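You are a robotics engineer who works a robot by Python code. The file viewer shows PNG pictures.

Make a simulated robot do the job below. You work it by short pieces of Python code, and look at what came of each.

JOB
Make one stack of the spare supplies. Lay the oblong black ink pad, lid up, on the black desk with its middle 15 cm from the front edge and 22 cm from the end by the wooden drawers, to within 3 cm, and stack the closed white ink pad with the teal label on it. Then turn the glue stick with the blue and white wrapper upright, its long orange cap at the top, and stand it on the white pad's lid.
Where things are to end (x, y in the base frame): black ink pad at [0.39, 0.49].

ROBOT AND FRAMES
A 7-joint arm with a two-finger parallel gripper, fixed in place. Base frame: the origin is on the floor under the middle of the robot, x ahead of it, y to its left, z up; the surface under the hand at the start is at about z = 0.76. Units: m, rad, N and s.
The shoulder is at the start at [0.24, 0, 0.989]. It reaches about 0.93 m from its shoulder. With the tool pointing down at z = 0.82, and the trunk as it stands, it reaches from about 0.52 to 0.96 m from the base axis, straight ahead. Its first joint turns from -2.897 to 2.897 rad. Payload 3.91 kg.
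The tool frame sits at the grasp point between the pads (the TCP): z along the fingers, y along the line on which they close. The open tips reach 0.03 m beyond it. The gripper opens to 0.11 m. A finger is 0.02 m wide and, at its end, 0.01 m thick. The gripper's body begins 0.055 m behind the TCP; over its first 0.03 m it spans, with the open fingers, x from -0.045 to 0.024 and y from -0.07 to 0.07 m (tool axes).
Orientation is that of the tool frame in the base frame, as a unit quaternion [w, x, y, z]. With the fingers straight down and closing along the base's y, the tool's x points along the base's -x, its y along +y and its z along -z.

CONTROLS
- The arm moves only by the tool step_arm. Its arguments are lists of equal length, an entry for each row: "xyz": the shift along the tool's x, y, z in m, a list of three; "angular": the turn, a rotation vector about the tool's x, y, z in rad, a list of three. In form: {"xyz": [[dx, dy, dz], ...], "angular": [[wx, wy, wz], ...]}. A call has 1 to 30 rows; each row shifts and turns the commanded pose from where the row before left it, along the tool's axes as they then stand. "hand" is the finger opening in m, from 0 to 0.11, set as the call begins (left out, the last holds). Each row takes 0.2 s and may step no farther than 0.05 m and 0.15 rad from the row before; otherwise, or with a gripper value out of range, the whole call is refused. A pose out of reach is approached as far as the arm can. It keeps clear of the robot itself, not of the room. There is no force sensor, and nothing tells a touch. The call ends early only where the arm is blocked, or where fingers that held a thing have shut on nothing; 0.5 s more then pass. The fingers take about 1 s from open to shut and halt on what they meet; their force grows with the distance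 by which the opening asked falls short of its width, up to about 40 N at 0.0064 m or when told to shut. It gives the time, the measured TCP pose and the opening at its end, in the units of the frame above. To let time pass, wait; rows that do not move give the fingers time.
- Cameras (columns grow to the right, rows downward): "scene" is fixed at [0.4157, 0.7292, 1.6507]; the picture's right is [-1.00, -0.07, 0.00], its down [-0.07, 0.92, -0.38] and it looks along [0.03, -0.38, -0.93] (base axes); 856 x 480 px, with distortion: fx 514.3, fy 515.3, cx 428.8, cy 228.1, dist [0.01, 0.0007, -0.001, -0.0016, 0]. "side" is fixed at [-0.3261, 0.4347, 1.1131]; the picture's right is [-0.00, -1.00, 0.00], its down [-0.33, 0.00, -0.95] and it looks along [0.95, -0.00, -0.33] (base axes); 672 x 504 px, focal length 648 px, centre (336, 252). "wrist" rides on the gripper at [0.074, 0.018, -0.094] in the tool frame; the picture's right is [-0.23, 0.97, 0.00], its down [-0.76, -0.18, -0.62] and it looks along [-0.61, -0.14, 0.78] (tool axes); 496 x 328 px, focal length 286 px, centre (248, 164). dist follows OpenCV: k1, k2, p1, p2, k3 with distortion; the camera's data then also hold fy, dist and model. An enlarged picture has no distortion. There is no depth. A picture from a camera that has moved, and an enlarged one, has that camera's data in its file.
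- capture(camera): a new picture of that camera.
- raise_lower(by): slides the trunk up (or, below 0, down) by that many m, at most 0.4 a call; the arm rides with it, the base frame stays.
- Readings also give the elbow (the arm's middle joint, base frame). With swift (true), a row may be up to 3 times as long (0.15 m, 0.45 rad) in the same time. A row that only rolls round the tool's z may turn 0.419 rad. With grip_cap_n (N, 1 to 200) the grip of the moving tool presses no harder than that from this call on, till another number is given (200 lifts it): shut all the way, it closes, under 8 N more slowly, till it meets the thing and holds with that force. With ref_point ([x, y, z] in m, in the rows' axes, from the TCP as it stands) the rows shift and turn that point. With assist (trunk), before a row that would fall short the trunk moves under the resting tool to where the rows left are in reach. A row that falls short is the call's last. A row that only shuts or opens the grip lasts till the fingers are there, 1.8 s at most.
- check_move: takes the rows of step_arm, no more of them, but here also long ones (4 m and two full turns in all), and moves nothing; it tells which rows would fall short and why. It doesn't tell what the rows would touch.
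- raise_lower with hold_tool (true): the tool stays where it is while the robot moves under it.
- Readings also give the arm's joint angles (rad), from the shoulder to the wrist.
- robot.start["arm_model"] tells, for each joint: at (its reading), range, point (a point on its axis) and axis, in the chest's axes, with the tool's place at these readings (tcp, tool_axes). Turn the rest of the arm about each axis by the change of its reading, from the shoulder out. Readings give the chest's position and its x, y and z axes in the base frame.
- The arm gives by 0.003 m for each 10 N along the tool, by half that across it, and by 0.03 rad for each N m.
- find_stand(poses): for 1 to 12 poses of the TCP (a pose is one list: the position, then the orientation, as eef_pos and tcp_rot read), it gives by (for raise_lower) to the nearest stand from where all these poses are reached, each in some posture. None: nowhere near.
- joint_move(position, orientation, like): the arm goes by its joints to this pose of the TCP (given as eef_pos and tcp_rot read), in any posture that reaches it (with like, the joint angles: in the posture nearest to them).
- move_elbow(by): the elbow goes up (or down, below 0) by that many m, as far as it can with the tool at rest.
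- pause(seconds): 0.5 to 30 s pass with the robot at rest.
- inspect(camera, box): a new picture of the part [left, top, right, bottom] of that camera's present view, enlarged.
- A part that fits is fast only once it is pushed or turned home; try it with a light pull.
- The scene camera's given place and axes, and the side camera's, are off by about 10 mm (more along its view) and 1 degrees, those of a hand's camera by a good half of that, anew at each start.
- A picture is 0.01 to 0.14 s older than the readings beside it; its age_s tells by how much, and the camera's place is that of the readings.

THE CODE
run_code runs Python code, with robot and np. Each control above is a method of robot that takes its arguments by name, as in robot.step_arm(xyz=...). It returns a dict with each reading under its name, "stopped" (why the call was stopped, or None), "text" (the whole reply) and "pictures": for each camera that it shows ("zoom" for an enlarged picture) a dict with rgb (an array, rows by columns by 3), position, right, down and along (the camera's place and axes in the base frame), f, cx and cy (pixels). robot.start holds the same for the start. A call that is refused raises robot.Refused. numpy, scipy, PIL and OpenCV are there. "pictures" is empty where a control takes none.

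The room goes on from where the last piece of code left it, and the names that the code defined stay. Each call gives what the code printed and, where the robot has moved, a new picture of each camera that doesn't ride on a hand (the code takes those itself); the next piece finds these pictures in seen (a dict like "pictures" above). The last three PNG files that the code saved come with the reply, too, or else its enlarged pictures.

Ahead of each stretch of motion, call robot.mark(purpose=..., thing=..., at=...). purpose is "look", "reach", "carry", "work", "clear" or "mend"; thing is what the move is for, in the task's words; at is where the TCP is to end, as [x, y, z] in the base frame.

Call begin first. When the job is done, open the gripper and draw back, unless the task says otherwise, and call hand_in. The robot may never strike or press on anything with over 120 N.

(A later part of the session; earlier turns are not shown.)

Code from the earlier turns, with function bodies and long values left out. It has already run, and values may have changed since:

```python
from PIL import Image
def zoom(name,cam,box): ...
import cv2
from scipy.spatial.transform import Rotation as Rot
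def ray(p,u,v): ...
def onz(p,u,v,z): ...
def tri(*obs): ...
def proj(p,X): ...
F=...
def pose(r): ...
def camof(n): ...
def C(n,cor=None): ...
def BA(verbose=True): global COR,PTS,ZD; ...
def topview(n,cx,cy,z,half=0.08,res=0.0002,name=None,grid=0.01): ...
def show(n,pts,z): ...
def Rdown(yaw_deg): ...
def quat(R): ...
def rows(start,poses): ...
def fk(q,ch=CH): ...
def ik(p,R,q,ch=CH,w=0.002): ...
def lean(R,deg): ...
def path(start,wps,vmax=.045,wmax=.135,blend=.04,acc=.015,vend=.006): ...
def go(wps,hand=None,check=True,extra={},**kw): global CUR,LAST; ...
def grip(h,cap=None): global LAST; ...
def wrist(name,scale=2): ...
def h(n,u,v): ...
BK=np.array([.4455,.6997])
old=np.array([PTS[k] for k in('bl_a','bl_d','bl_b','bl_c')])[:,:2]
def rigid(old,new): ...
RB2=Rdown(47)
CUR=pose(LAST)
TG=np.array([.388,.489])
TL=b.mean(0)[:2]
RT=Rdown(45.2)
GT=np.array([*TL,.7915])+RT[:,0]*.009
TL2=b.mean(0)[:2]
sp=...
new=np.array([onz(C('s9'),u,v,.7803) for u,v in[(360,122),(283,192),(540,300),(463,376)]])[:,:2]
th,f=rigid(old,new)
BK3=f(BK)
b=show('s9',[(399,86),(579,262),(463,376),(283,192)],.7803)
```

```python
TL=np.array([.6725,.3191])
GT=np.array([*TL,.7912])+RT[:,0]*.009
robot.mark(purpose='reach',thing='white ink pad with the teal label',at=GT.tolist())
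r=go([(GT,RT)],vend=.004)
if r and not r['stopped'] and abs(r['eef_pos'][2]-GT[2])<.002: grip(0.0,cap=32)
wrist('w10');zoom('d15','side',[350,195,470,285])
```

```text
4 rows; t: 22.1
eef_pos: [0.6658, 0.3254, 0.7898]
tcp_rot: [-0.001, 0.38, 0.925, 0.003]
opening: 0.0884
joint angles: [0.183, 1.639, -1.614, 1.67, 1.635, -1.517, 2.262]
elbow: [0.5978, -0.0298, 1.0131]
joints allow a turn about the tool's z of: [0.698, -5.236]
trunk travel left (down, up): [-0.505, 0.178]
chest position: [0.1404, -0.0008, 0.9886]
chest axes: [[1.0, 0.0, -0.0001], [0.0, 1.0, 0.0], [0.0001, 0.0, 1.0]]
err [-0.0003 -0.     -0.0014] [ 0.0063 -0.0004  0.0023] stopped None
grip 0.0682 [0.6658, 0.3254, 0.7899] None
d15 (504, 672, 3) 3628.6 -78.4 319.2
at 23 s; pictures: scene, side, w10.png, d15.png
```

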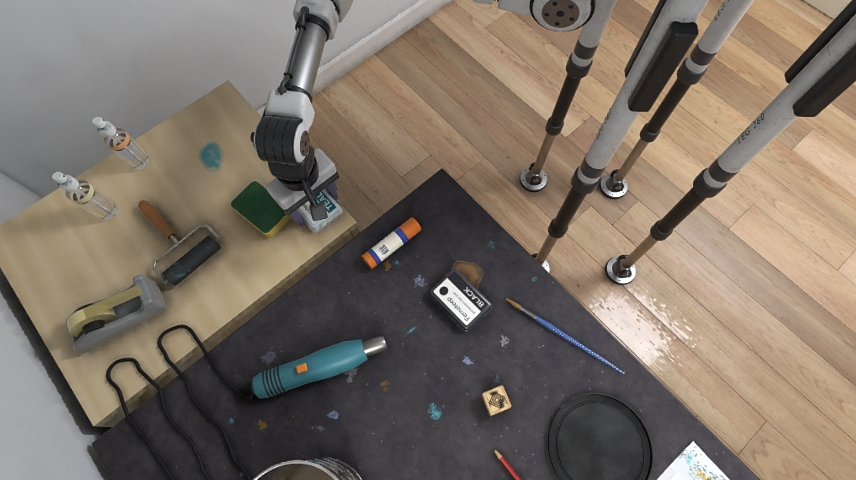

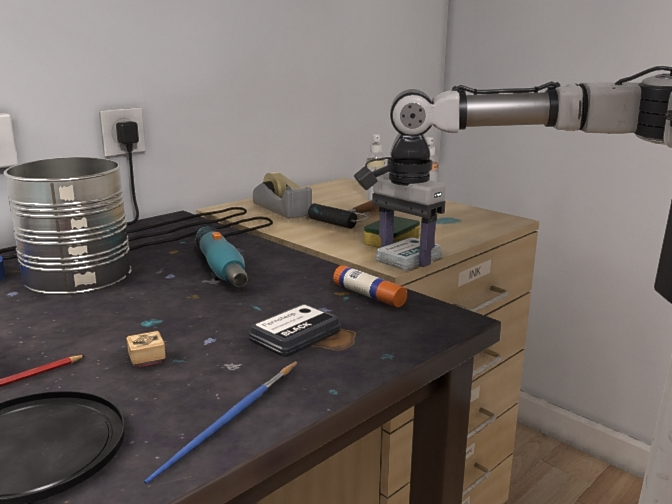

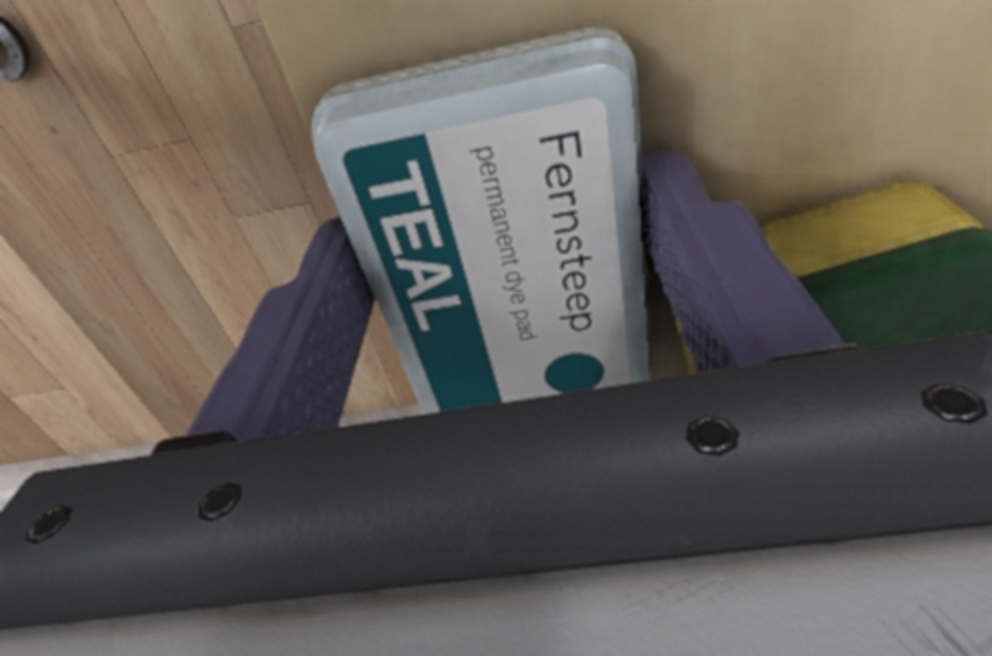

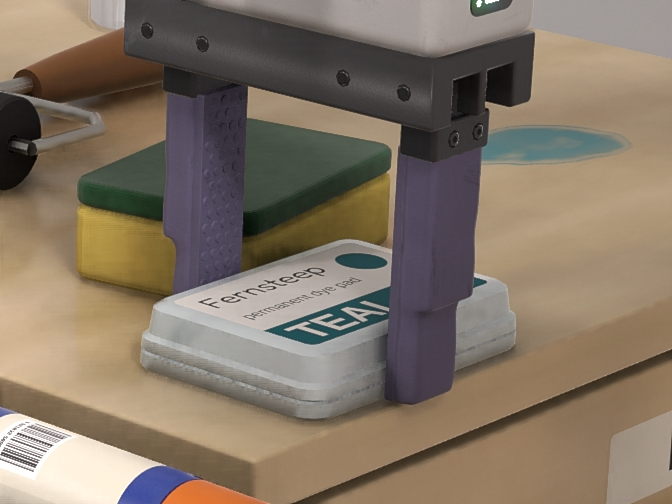

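```python
RS=Rdown(47.1)
ST=np.array([.3885,.4873,.8115])+RS[:,0]*.0085
robot.mark(purpose='carry',thing='white ink pad with the teal label',at=ST.tolist())
go([([*GT[:2],.848],RT),([*ST[:2],.848],RS),([*ST[:2],.822],RS)],vmax=.03,wmax=.09,acc=.009,vend=.004)
wrist('w11');zoom('d16','side',[235,270,355,360])
```

```text
17 rows; t: 27.2
eef_pos: [0.3825, 0.4931, 0.8233]
tcp_rot: [0.001, 0.364, 0.931, 0.002]
opening: 0.0681
joint angles: [-0.412, 1.719, -1.597, 1.758, 1.709, -1.518, 2.906]
elbow: [0.5529, 0.1756, 1.0423]
joints allow a turn about the tool's z of: [0.175, -5.76]
trunk travel left (down, up): [-0.505, 0.178]
chest position: [0.1404, 0.0004, 0.989]
chest axes: [[1.0, 0.0, 0.0], [0.0, 1.0, 0.0], [0.0, 0.0, 1.0]]
err [0.0002 0.     0.0013] [ 0.003  -0.0033  0.0033] stopped None
d16 (504, 672, 3) 3628.6 565.6 -100.8
at 27 s; pictures: scene, side, w11.png, d16.png
```

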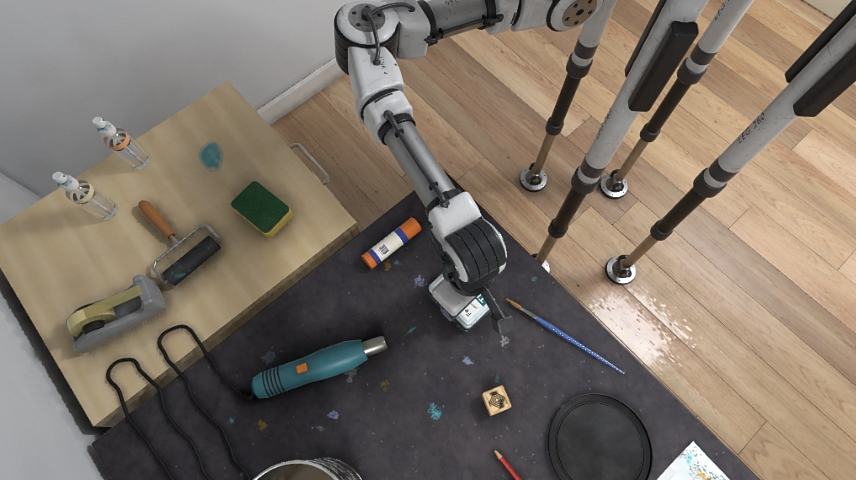

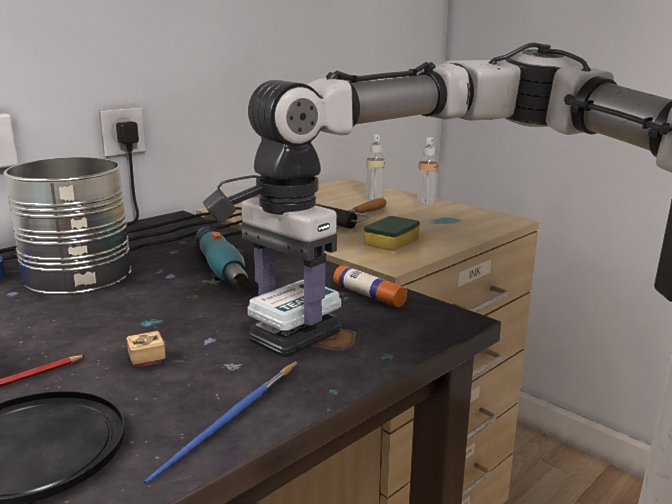

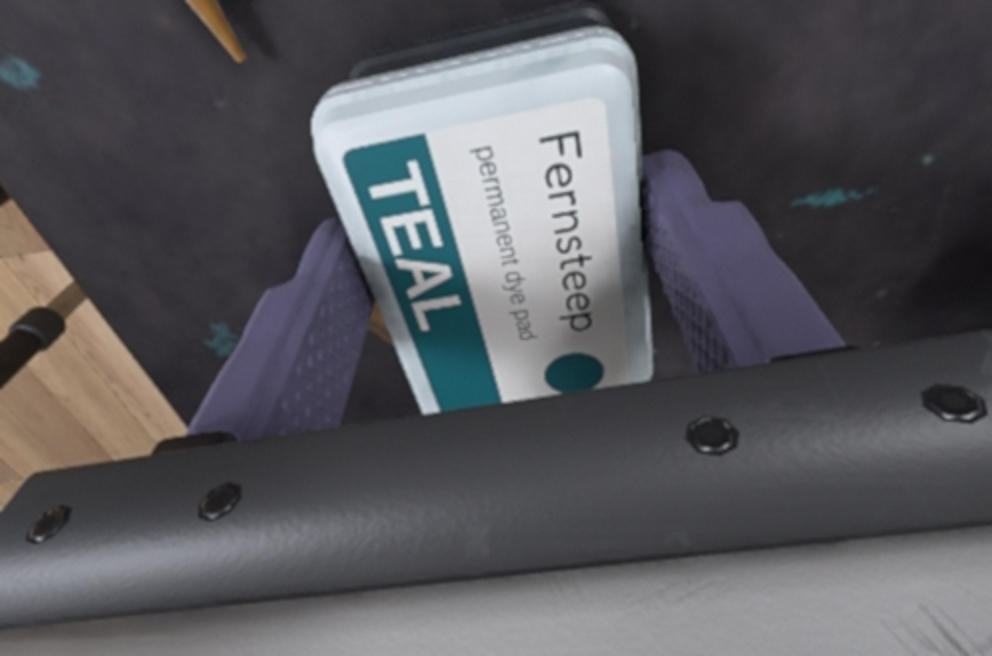

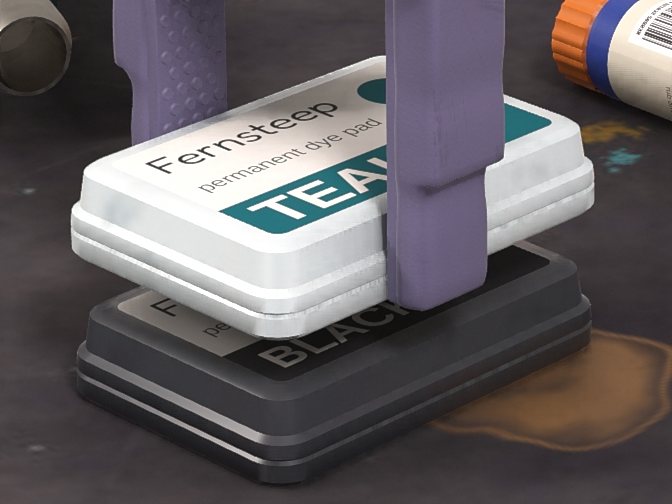

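```python
r=go([([*ST[:2],.8103],RS)],vend=.003,vmax=.007,wmax=.03)
zoom('d17','side',[235,270,355,360])
robot.mark(purpose='clear',thing='white ink pad with the teal label',at=[*ST[:2],.87])
grip(.088)
zoom('d18','side',[235,270,355,360]);zoom('s10','scene',[350,205,435,280])
```

```text
3 rows; t: 28.0
eef_pos: [0.3818, 0.4921, 0.8096]
tcp_rot: [0.001, 0.364, 0.931, 0.002]
opening: 0.0681
joint angles: [-0.408, 1.702, -1.613, 1.763, 1.688, -1.504, 2.908]
elbow: [0.5527, 0.1755, 1.0383]
joints allow a turn about the tool's z of: [0.0, -5.76]
trunk travel left (down, up): [-0.505, 0.178]
chest position: [0.1404, 0.0004, 0.989]
chest axes: [[1.0, 0.0, 0.0], [0.0, 1.0, 0.0], [0.0, 0.0, 1.0]]
err [-0.0005 -0.001  -0.0007] [ 0.003  -0.0033  0.0033] stopped None
d17 (504, 672, 3) 3628.6 565.6 -100.8
grip 0.0882 [0.3818, 0.4921, 0.8096] None
d18 (504, 672, 3) 3628.6 565.6 -100.8
s10 (479, 856, 3) 3293.8 660.2 147.4
at 29 s; pictures: scene, side, d17.png, d18.png, s10.png
```

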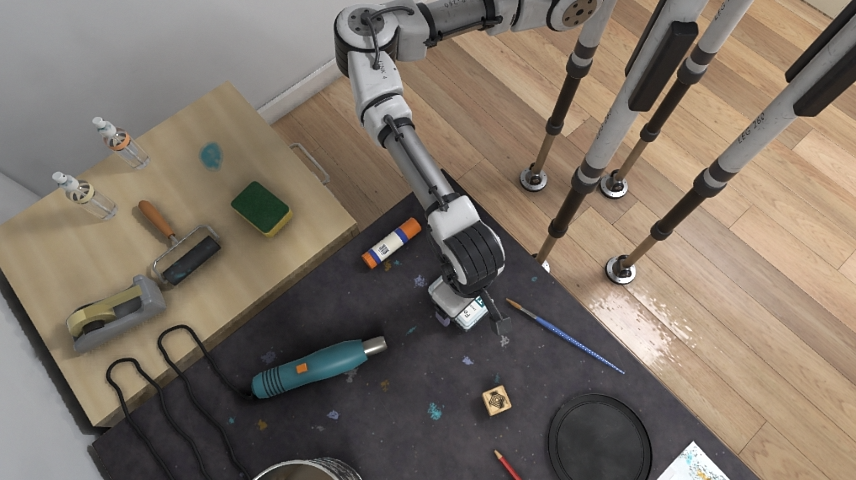

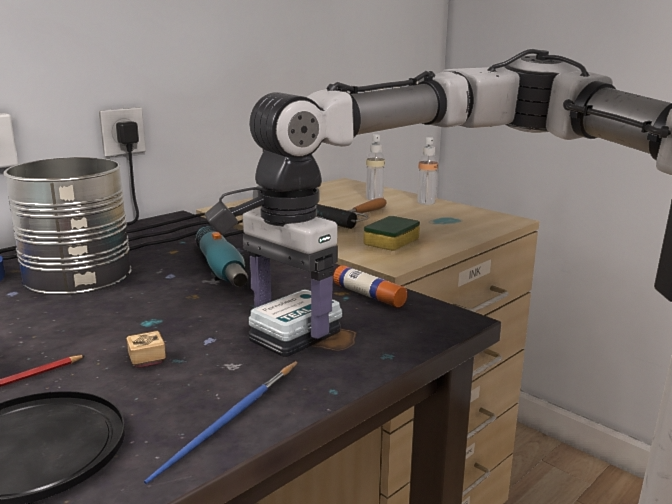

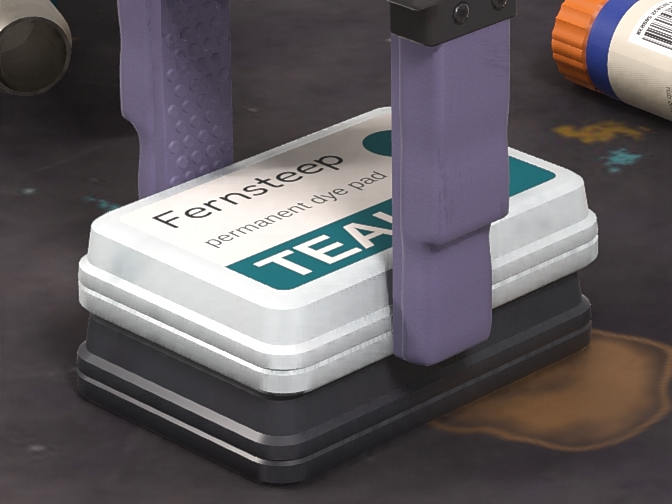

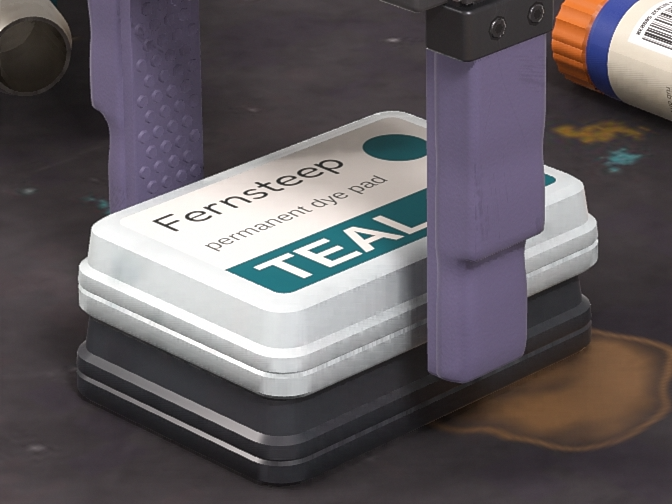

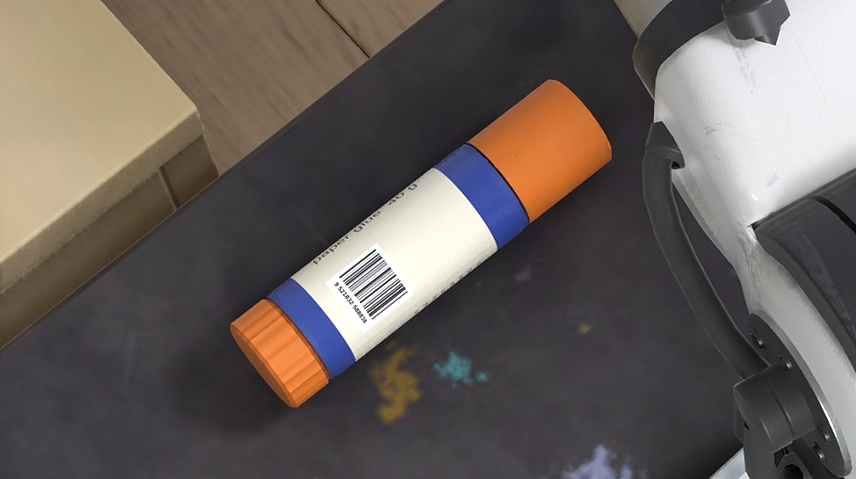

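```python
ZG=.7745
g=show('s10',[(551,79),(612,156),(296,409),(230,324)],ZG)
capc=(g[0]+g[1])/2;basec=(g[2]+g[3])/2;GC=(capc+basec)/2;bd=basec-capc;LG=np.linalg.norm(bd);bd/=LG
print(GC,LG,np.degrees(np.arctan2(bd[1],bd[0])),np.linalg.norm(g[0]-g[1]),np.linalg.norm(g[2]-g[3]))
def plan(a,head):
    yaw=np.degrees(np.arctan2(bd[1],bd[0]))+90
    Rg=lean(Rdown(yaw),-a);ar=np.radians(a)
    zt=.7595+.0018+.03*np.cos(ar)+.01*np.sin(ar)
    c=GC-bd*.004;s=(zt-ZG)/np.cos(ar);Pg=c-Rg[:,2]*s
    Rp=lean(Rdown(head-90),90-a)
    base_t=Rg.T@(basec-Pg)
    Pp=np.array([.389,.487,.7992])-Rp@base_t
    return Pg,Rg,Pp,Rp
q=np.array(LAST['joint angles'])
for a in(25,32):
  for head in(110,135,150,165,180):
    Pg,Rg,Pp,Rp=plan(a,head)
    wp=[([*ST[:2],.865],RS),(Pg-Rg[:,2]*.08,Rg),(Pg,Rg),(Pg+[0,0,.07],Rg),(Pp+[0,0,.05],Rp),(Pp,Rp),(Pp-Rp[:,2]*.09,Rp)]
    qq=q.copy();tot=np.zeros(7);st=CUR;out=[]
    for w_ in wp:
        for p,R in path(st,[w_]):
            q2,e=ik(p,R,qq);tot+=abs(q2-qq);qq=q2
        st=(np.array(w_[0]),w_[1]);out.append(qq)
    print(a,head,Rp@Rg.T@bd,'pick',out[2].round(2),'place',out[5].round(2),'elbow',fk(out[5])[2][3].round(2),tot.sum().round(2),robot.check_move(**rows(CUR,wp))['text'])
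```

```text
[0.4854 0.3403 0.7745]
[0.4662 0.3632 0.7745]
[0.5479 0.4437 0.7745]
[0.5691 0.4201 0.7745]
[0.5172 0.3918 0.7745] 0.11519210725638335 44.11890791178585 0.029887522243601295 0.03173720593129009
25 110 [ 0.  0. -1.] pick [ 0.1   1.73 -1.68  2.22  1.19 -1.31  1.44] place [-0.27  0.45 -0.75  2.27  0.99 -1.46  2.87] elbow [0.41 0.07 0.68] 13.05 every row is in reach
25 135 [-0.  0. -1.] pick [ 0.1   1.73 -1.68  2.22  1.19 -1.31  1.44] place [ 0.12  1.27 -1.46  1.99  2.01 -0.84  2.4 ] elbow [ 0.59 -0.01  0.89] 9.51 every row is in reach
25 150 [-0.  0. -1.] pick [ 0.1   1.73 -1.68  2.22  1.19 -1.31  1.44] place [ 0.02  1.28 -1.42  1.79  2.24 -1.08  2.1 ] elbow [0.59 0.03 0.89] 9.27 every row is in reach
25 165 [-0. -0. -1.] pick [ 0.1   1.73 -1.68  2.22  1.19 -1.31  1.44] place [-0.12  1.33 -1.41  1.58  2.39 -1.33  1.87] elbow [0.58 0.08 0.91] 9.29 every row is in reach
25 180 [-0.  0. -1.] pick [ 0.1   1.73 -1.68  2.22  1.19 -1.31  1.44] place [-0.27  1.38 -1.42  1.37  2.49 -1.58  1.68] elbow [0.57 0.13 0.93] 9.64 every row is in reach
32 110 [-0. -0. -1.] pick [ 0.1   1.78 -1.74  2.3   1.04 -1.25  1.57] place [ 0.05  2.15 -1.92  2.25  2.85  0.08  2.21] elbow [0.55 0.02 1.18] 14.65 every row is in reach
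32 135 [-0.  0. -1.] pick [ 0.1   1.78 -1.74  2.3   1.04 -1.25  1.57] place [ 0.09  1.37 -1.46  1.99  1.97 -0.87  2.5 ] elbow [0.6  0.   0.92] 9.84 every row is in reach
32 150 [-0. -0. -1.] pick [ 0.1   1.78 -1.74  2.3   1.04 -1.25  1.57] place [-0.    1.37 -1.44  1.8   2.2  -1.08  2.17] elbow [0.59 0.04 0.92] 9.67 every row is in reach
32 165 [ 0.  0. -1.] pick [ 0.1   1.78 -1.74  2.3   1.04 -1.25  1.57] place [-0.12  1.41 -1.43  1.61  2.35 -1.31  1.91] elbow [0.59 0.08 0.94] 9.73 every row is in reach
32 180 [-0. -0. -1.] pick [ 0.1   1.78 -1.74  2.3   1.04 -1.25  1.57] place [-0.26  1.45 -1.45  1.41  2.44 -1.55  1.7 ] elbow [0.58 0.13 0.95] 10.1 every row is in reach
at 29 s; pictures: scene, side
```

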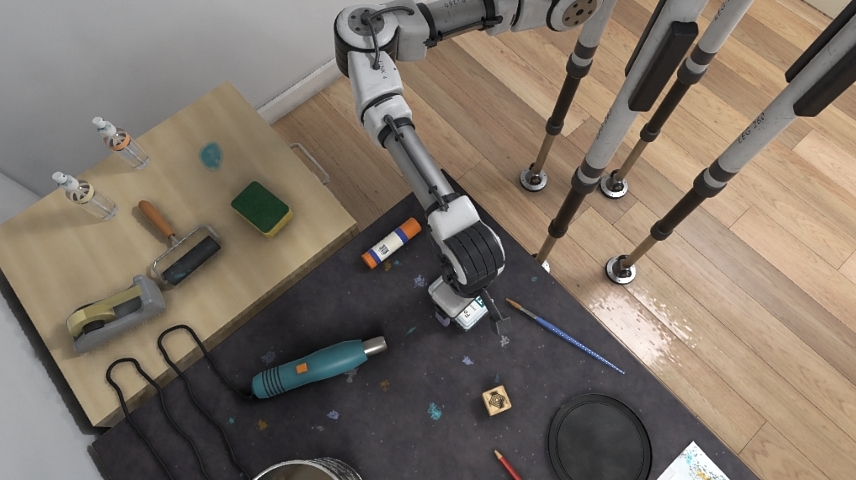

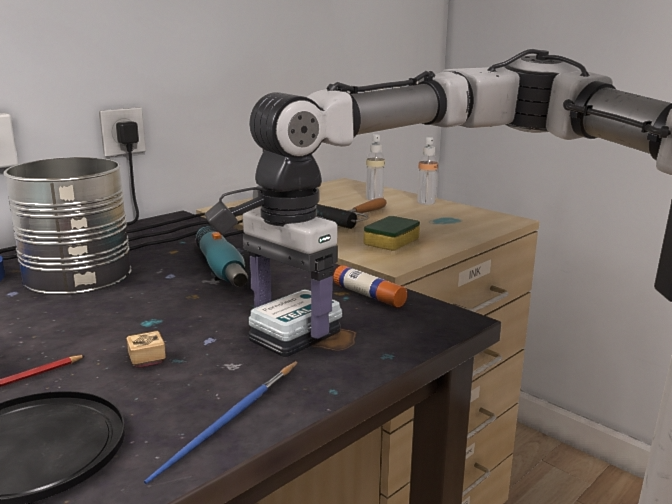

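```python
A,HEAD=28,160
Pg,Rg,Pp,Rp=plan(A,HEAD);print(Pg,Pp)
robot.mark(purpose='reach',thing='glue stick',at=Pg.tolist())
go([([*ST[:2],.885],RS),(Pg-Rg[:,2]*.10,Rg),(Pg-Rg[:,2]*.05,Rg)],blend=.035)
wrist('w12');zoom('d19','side',[315,225,445,322]);zoom('s11','scene',[405,255,515,345])
```

```text
[0.5074 0.3824 0.7925] [0.4059 0.4808 0.8704]
18 rows; t: 33.2
eef_pos: [0.4903, 0.3662, 0.8342]
tcp_rot: [0.225, -0.365, 0.899, 0.094]
opening: 0.0882
joint angles: [0.147, 1.777, -1.58, 2.33, 1.22, -1.354, 1.492]
elbow: [0.5926, -0.0197, 1.063]
joints allow a turn about the tool's z of: [1.92, -4.538]
trunk travel left (down, up): [-0.505, 0.178]
chest position: [0.1404, 0.0004, 0.9893]
chest axes: [[1.0, 0.0, 0.0], [0.0, 1.0, 0.0], [0.0, 0.0, 1.0]]
err [-0.0003  0.0002 -0.0024] [0.006  0.0006 0.0025] stopped None
d19 (504, 672, 3) 3349.4 108.6 140.9
s11 (479, 856, 3) 2739.7 261.3 -143.0
at 33 s; pictures: scene, side, w12.png, d19.png, s11.png
```

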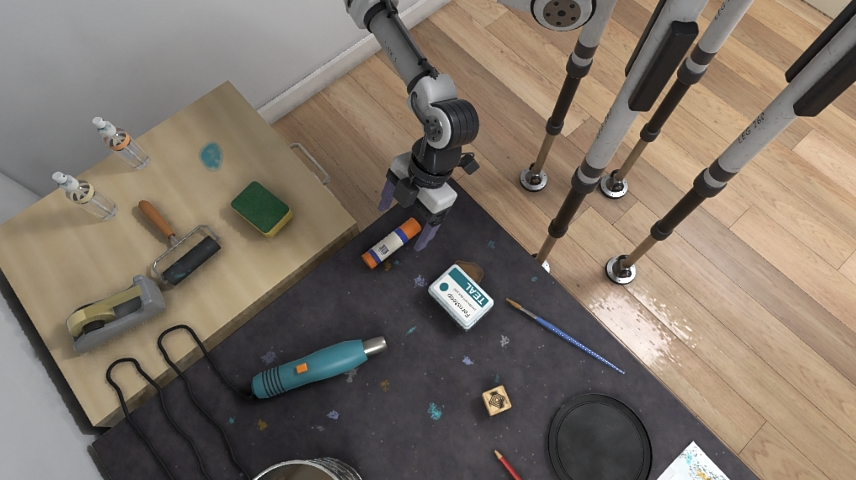

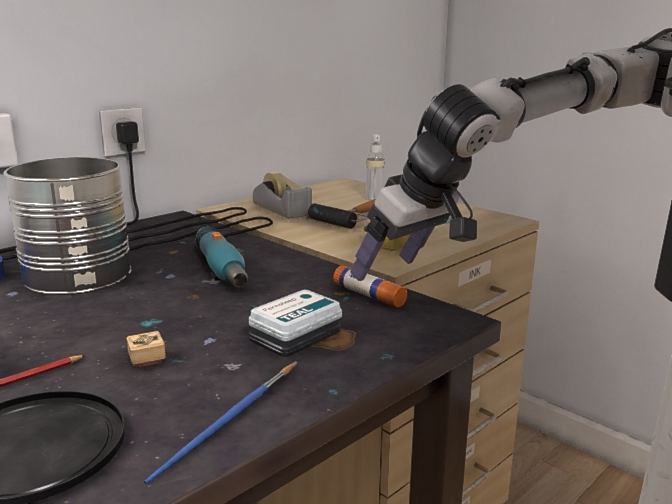

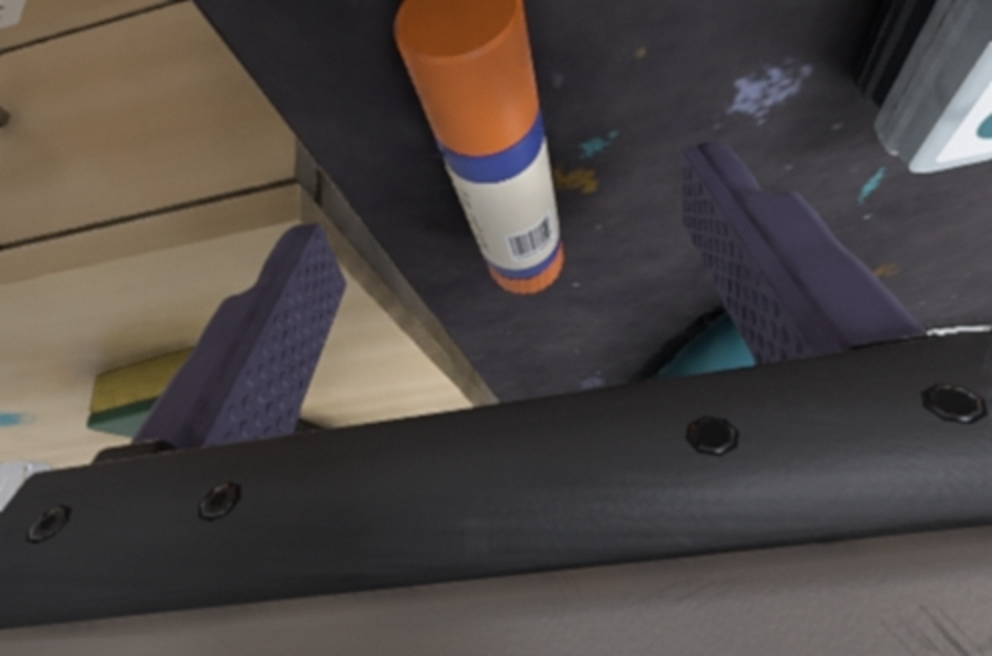

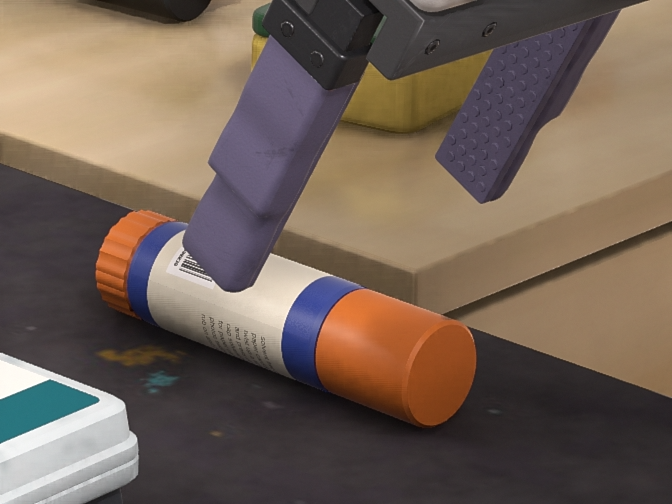

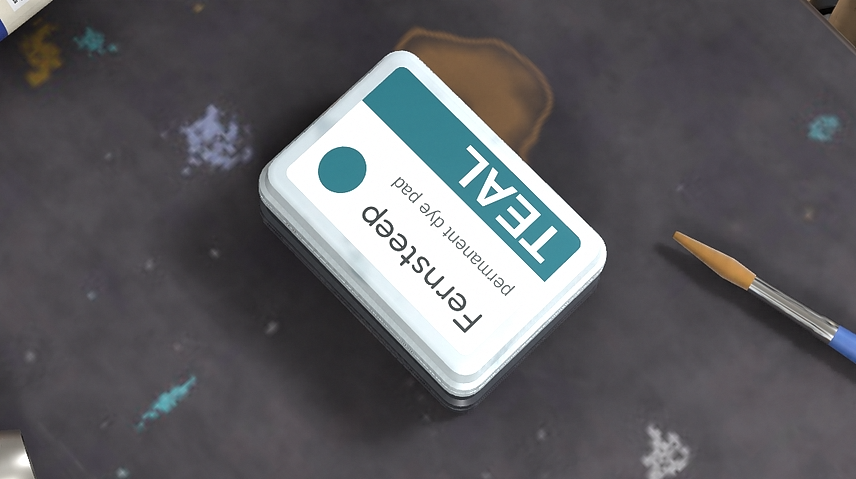

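```python
def overlay(n,b,c,r=.015,scale=1,name=None):
    p=C(n);im=cv2.resize(p['rgb'],None,fx=scale,fy=scale,interpolation=cv2.INTER_CUBIC).copy()
    ax=(c-b)/np.linalg.norm(c-b);u=np.cross(ax,[.3,-.5,.2]);u/=np.linalg.norm(u);v=np.cross(ax,u)
    for t in(0,.5,1):
        pts=np.array([proj(p,b+(c-b)*t+r*(np.cos(a)*u+np.sin(a)*v)) for a in np.linspace(0,2*np.pi,60)])*scale+(scale-1)/2
        cv2.polylines(im,[(pts*16).astype('i4')],True,(0,255,0),1,cv2.LINE_AA,4)
    Image.fromarray(im).save(name or n+'o.png')
overlay('w12',basec,capc,scale=2);overlay('d19',basec,capc)
for k,uv in {'tealspot':(593,146),'yel2':(575,180),'lav':(768,88)}.items(): print(k,proj(C('w12'),PTS[k])*2+.5,uv)
print(tri((C('s11'),342,170),(C('d18'),396,147)),tri((C('s11'),546,282),(C('d18'),224,271)))
b=show('s11',[(402,63),(585,243),(466,360),(283,172)],.799);print(b.mean(0))
```

```text
tealspot [595.7232 146.6045] (593, 146)
yel2 [575.0201 180.124 ] (575, 180)
lav [763.6524  88.9238] (768, 88)
(array([0.4189, 0.4759, 0.7991]), [0.0001, 0.0001]) (array([0.3535, 0.5082, 0.7992]), [0.0001, 0.0001])
[0.4016 0.4391 0.799 ]
[0.3416 0.4949 0.799 ]
[0.3774 0.5341 0.799 ]
[0.4375 0.4776 0.799 ]
[0.3895 0.4864 0.799 ]
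at 33 s; pictures: w12o.png, d19o.png
```

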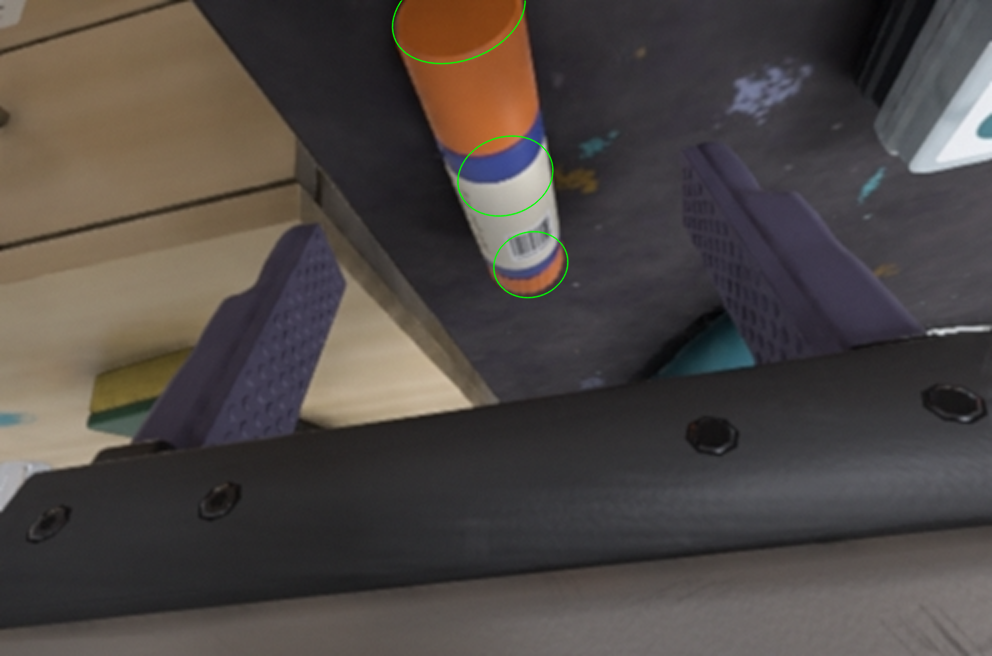

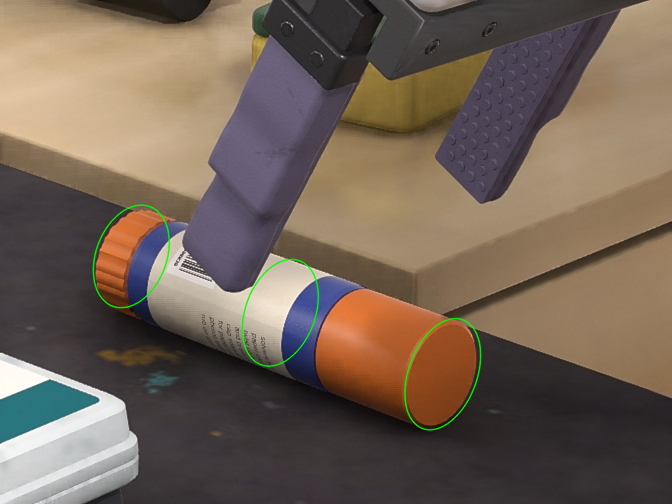

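```python
pm,Rm=pose(LAST);CUR=((pm+CUR[0])/2,Rot.from_rotvec([.004,0,.0025]).as_matrix()@CUR[1])
robot.mark(purpose='reach',thing='glue stick',at=Pg.tolist())
r=go([(Pg,Rg)],hand=.055,vend=.004)
if r and not r['stopped'] and abs(r['eef_pos'][2]-Pg[2])<.002: grip(0.0,cap=30)
wrist('w13');zoom('d20','side',[315,225,445,322]);zoom('s12','scene',[350,205,435,280])
PG,RG=pose(LAST)
```

```text
4 rows; t: 34.3
eef_pos: [0.5075, 0.3816, 0.7926]
tcp_rot: [0.224, -0.364, 0.899, 0.094]
opening: 0.0564
joint angles: [0.11, 1.724, -1.691, 2.258, 1.119, -1.302, 1.48]
elbow: [0.5987, -0.0016, 1.0394]
joints allow a turn about the tool's z of: [2.094, -4.538]
trunk travel left (down, up): [-0.505, 0.178]
chest position: [0.1405, 0.0003, 0.9888]
chest axes: [[1.0, 0.0, -0.0002], [0.0, 1.0, 0.0001], [0.0002, -0.0001, 1.0]]
err [ 0.0001 -0.0008  0.0001] [0.0057 0.0026 0.0009] stopped None
grip 0.0273 [0.5073, 0.3818, 0.7926] None
d20 (504, 672, 3) 3349.4 108.6 140.9
s12 (479, 856, 3) 3293.8 660.2 147.4
at 36 s; pictures: scene, side, w13.png, d20.png, s12.png
```

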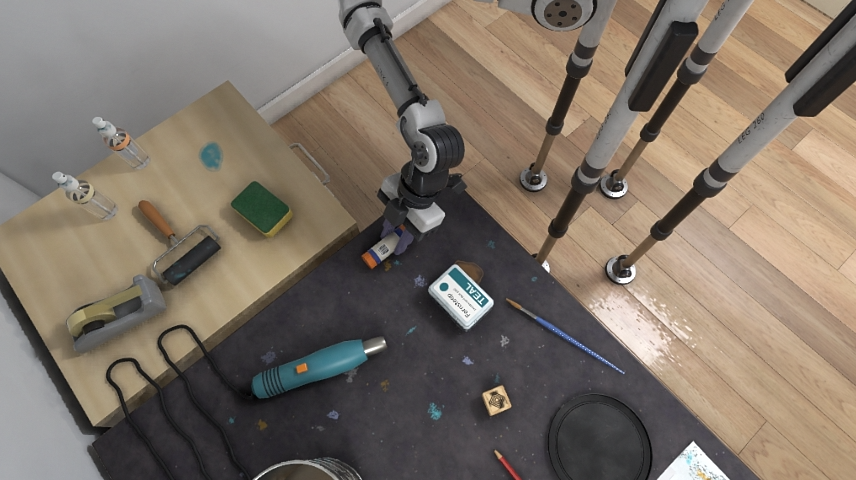

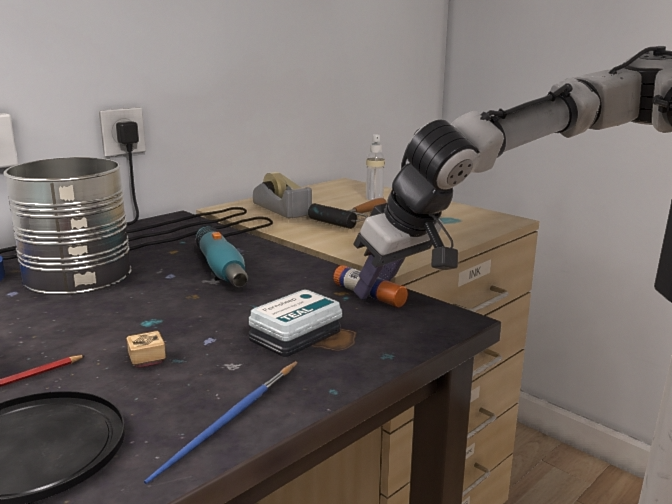

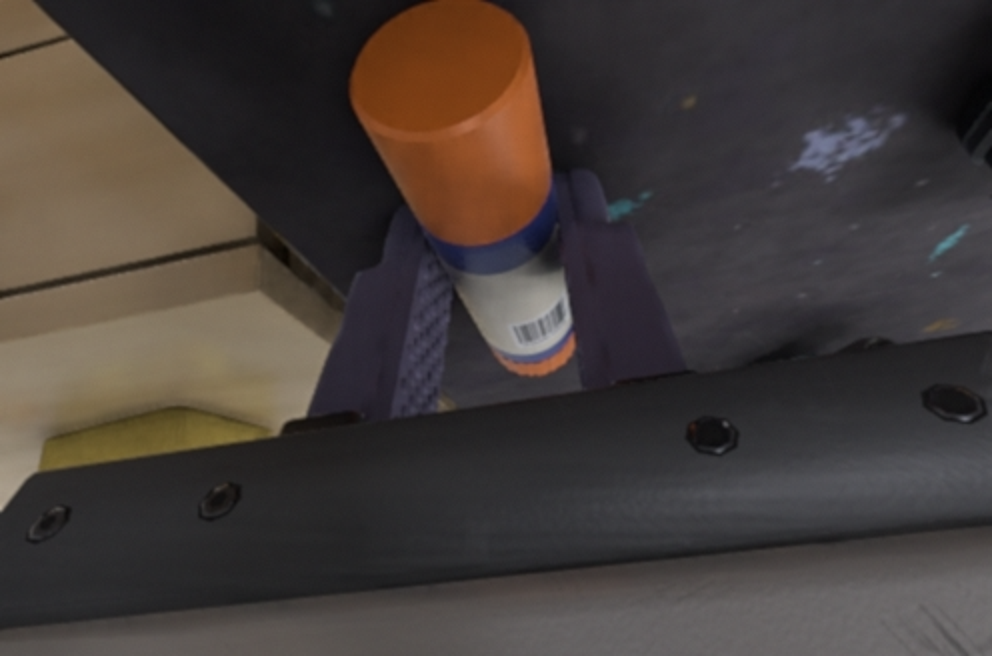

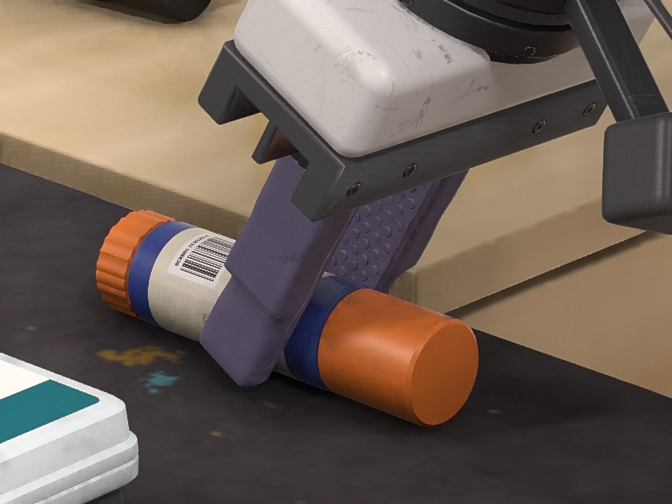

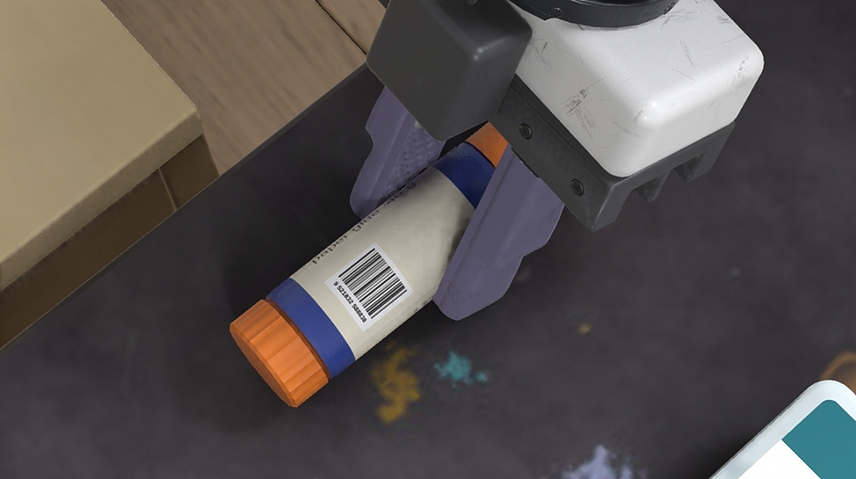

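```python
ax_t=RG.T@(-bd);ax_t[1]=0;ax_t/=np.linalg.norm(ax_t)
base_t=RG.T@(basec-PG);base_t[1]=0;cap_t=base_t+ax_t*LG
def upright(R):
    v=R@ax_t;w_=np.cross(v,[0,0,1]);return Rot.from_rotvec(w_/np.linalg.norm(w_)*np.arcsin(np.linalg.norm(w_))).as_matrix()@R
Rp=upright(Rp);SC=np.array([.3893,.4866,.7992]);Pp=SC-Rp@base_t
wp=[(Pg+[0,0,.085],Rg),(Pp+[0,0,.055],Rp),(Pp+[0,0,.012],Rp)]
kw=dict(vmax=.036,wmax=.135,acc=.009,vend=.004,blend=.04)
ps=path(CUR,wp,**kw);qq=np.array(LAST['joint angles']);ok=True
for p,R in ps:
    qq,e=ik(p,R,qq);b_=p+R@base_t;print(b_.round(3),(p+R@cap_t).round(3),fk(qq)[2][3].round(2))
    if np.linalg.norm(b_[:2]-SC[:2])<.085 and b_[2]<.81: ok=False
print(ok,len(ps))
if ok:
    robot.mark(purpose='carry',thing='glue stick',at=Pp.tolist())
    go(wp,**kw)
    wrist('w14');zoom('d21','side',[205,185,385,360]);zoom('s13','scene',[405,235,535,345])
```

```text
[0.559 0.432 0.782] [0.476 0.352 0.782] [ 0.6  -0.    1.04]
[0.559 0.432 0.799] [0.476 0.352 0.799] [ 0.6  -0.01  1.05]
[0.559 0.432 0.824] [0.476 0.352 0.825] [ 0.59 -0.01  1.07]
[0.555 0.434 0.853] [0.47  0.356 0.859] [ 0.59 -0.01  1.08]
[0.548 0.437 0.854] [0.46  0.365 0.872] [0.59 0.   1.07]
[0.54 0.44 0.85] [0.45  0.374 0.88 ] [0.59 0.01 1.07]
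[0.531 0.443 0.847] [0.441 0.384 0.889] [0.59 0.02 1.06]
[0.52  0.446 0.844] [0.433 0.394 0.898] [0.6  0.03 1.05]
[0.509 0.449 0.842] [0.425 0.403 0.906] [0.6  0.04 1.04]
[0.497 0.452 0.84 ] [0.418 0.413 0.915] [0.6  0.05 1.03]
[0.484 0.456 0.84 ] [0.412 0.423 0.924] [0.6  0.05 1.02]
[0.47  0.459 0.839] [0.407 0.433 0.932] [0.6  0.06 1.01]
[0.456 0.463 0.84 ] [0.402 0.443 0.94 ] [0.6  0.06 1.  ]
[0.442 0.468 0.842] [0.398 0.453 0.947] [0.6  0.07 0.99]
[0.427 0.473 0.844] [0.395 0.463 0.954] [0.6  0.07 0.97]
[0.412 0.478 0.847] [0.393 0.473 0.961] [0.59 0.07 0.96]
[0.4   0.482 0.85 ] [0.391 0.48  0.965] [0.59 0.07 0.95]
[0.39  0.486 0.841] [0.389 0.486 0.957] [0.59 0.07 0.93]
[0.389 0.487 0.825] [0.389 0.487 0.94 ] [0.59 0.06 0.92]
[0.389 0.487 0.815] [0.389 0.487 0.93 ] [0.59 0.06 0.92]
[0.389 0.487 0.811] [0.389 0.487 0.926] [0.59 0.06 0.91]
True 21
21 rows; t: 40.4
eef_pos: [0.406, 0.4805, 0.8842]
tcp_rot: [-0.508, 0.149, 0.844, 0.091]
opening: 0.0273
joint angles: [-0.079, 1.34, -1.382, 1.665, 2.32, -1.26, 1.991]
elbow: [0.5855, 0.0646, 0.9157]
joints allow a turn about the tool's z of: [1.396, -5.236]
trunk travel left (down, up): [-0.505, 0.178]
chest position: [0.1404, 0.0004, 0.9895]
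chest axes: [[1.0, 0.0, 0.0], [0.0, 1.0, 0.0], [0.0, 0.0, 1.0]]
err [-0.0003  0.0001  0.0014] [ 0.0035  0.003  -0.0017] stopped None
d21 (504, 672, 3) 1866.1 454.1 193.0
s13 (479, 856, 3) 2242.9 247.9 -30.1
at 40 s; pictures: scene, side, w14.png, d21.png, s13.png
```

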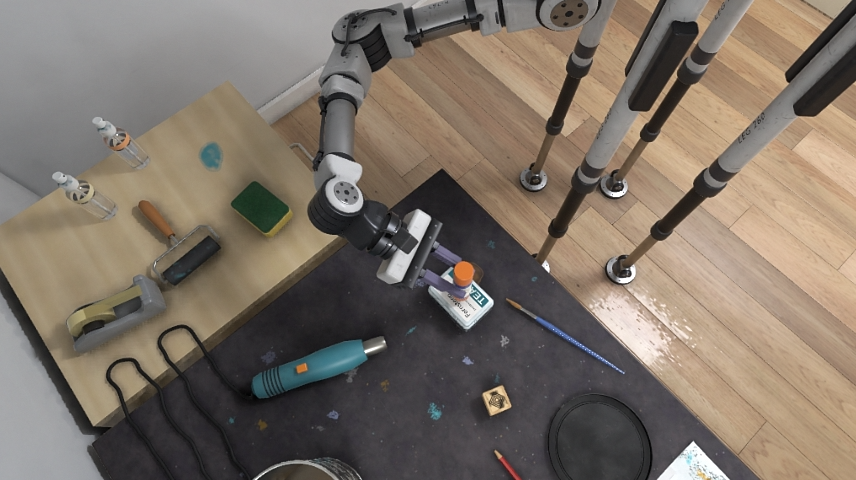

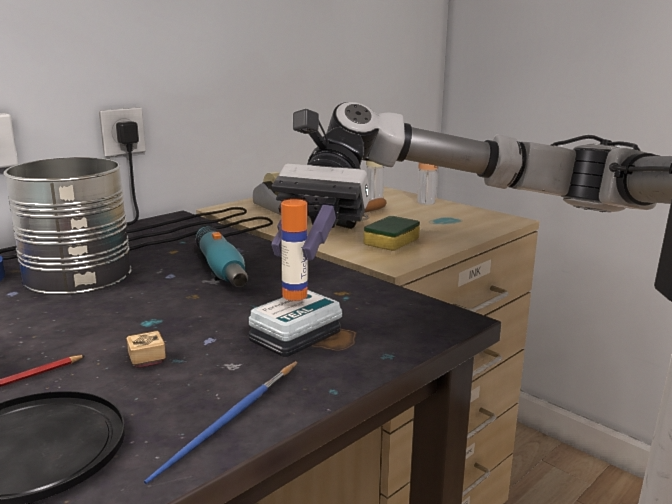

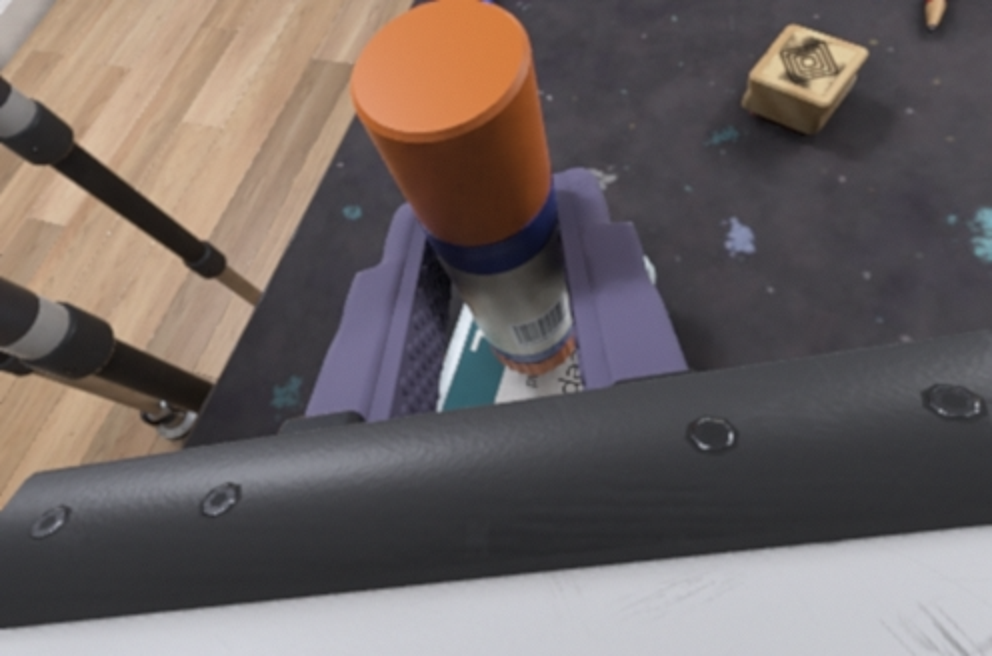

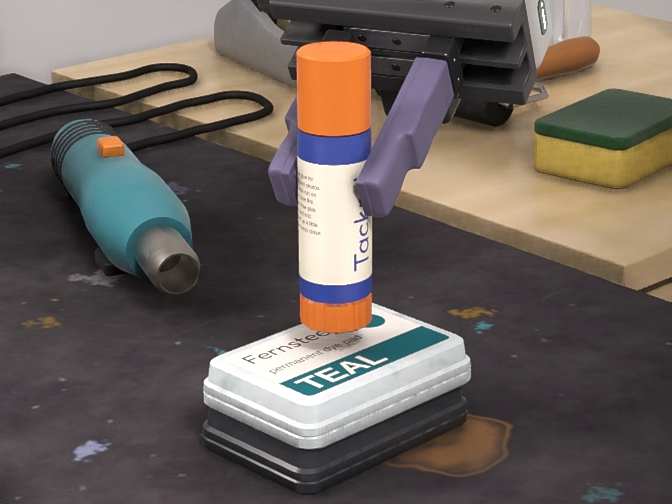

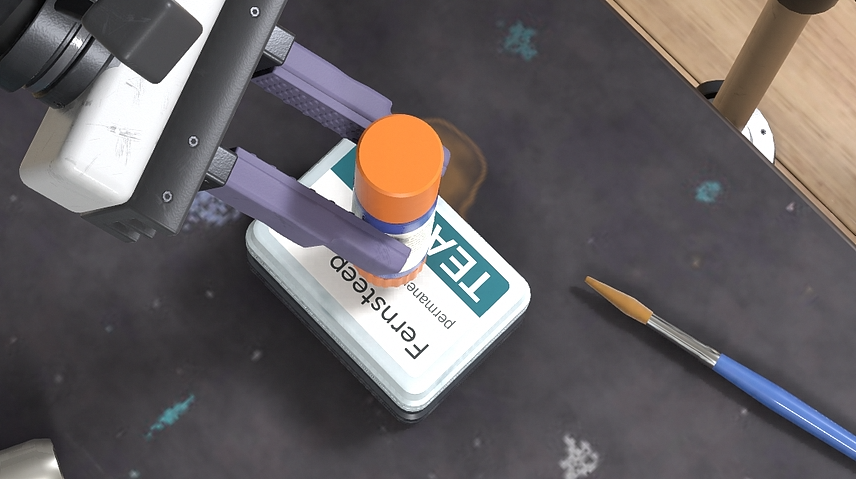

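```python
pm,Rm=pose(LAST);b_=pm+Rm@base_t;c_=pm+Rm@cap_t;print(b_,c_)
zoom('d22','side',[220,195,368,316]);zoom('s14','scene',[420,250,500,325])
overlay('d22',b_,c_,r=.0142);overlay('s14',b_,c_,r=.0142)
print(tri((C('d21'),334,51),(C('s13'),400,155)))
```

```text
[0.3888 0.487  0.8126] [0.3891 0.4866 0.9278]
d22 (504, 672, 3) 2698.9 510.9 237.4
s14 (479, 856, 3) 3290.1 228.1 -139.9
(array([0.3908, 0.4867, 0.9264]), [0.0, 0.0])
at 40 s; pictures: s14.png, d22o.png, s14o.png
```

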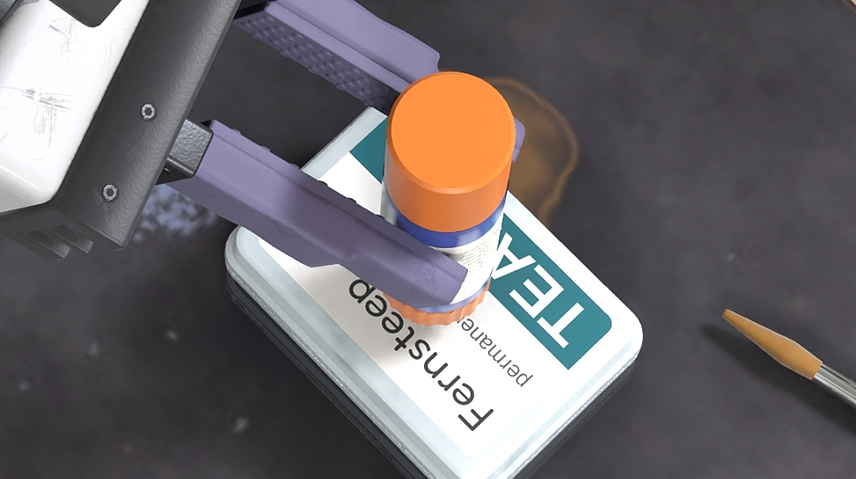

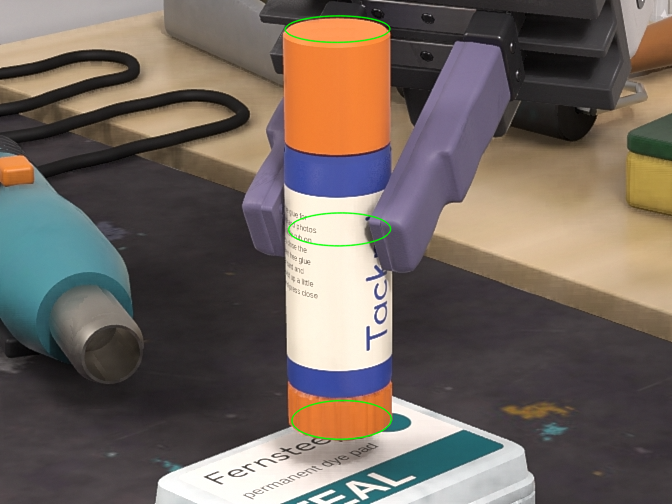

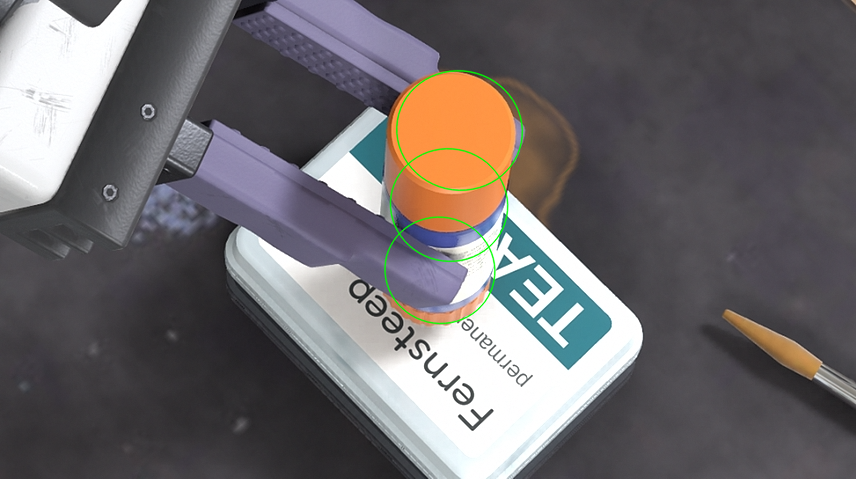

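```python
Rp2=Rot.from_rotvec([-.002,-.005,0]).as_matrix()@Rp
robot.mark(purpose='carry',thing='glue stick',at=Pp.tolist())
go([(Pp+[0,0,.0002],Rp2)],vend=.002,vmax=.005,wmax=.03,acc=.004)
zoom('d23','side',[240,262,352,346]);wrist('w15')
pm,Rm=pose(LAST);print(pm+Rm@base_t)
```

```text
4 rows; t: 41.6
eef_pos: [0.407, 0.4794, 0.8732]
tcp_rot: [-0.504, 0.149, 0.846, 0.092]
opening: 0.0273
joint angles: [-0.075, 1.326, -1.396, 1.669, 2.302, -1.255, 1.981]
elbow: [0.5891, 0.0581, 0.9104]
joints allow a turn about the tool's z of: [1.396, -5.236]
trunk travel left (down, up): [-0.505, 0.178]
chest position: [0.1404, 0.0004, 0.9895]
chest axes: [[1.0, 0.0, 0.0], [0.0, 1.0, 0.0], [0.0, 0.0, 1.0]]
err [ 0.0007 -0.001   0.0022] [ 0.0056 -0.0011 -0.0029] stopped None
d23 (504, 672, 3) 3887.8 576.0 -60.0
[0.3904 0.4859 0.8015]
at 42 s; pictures: scene, side, d23.png, w15.png
```

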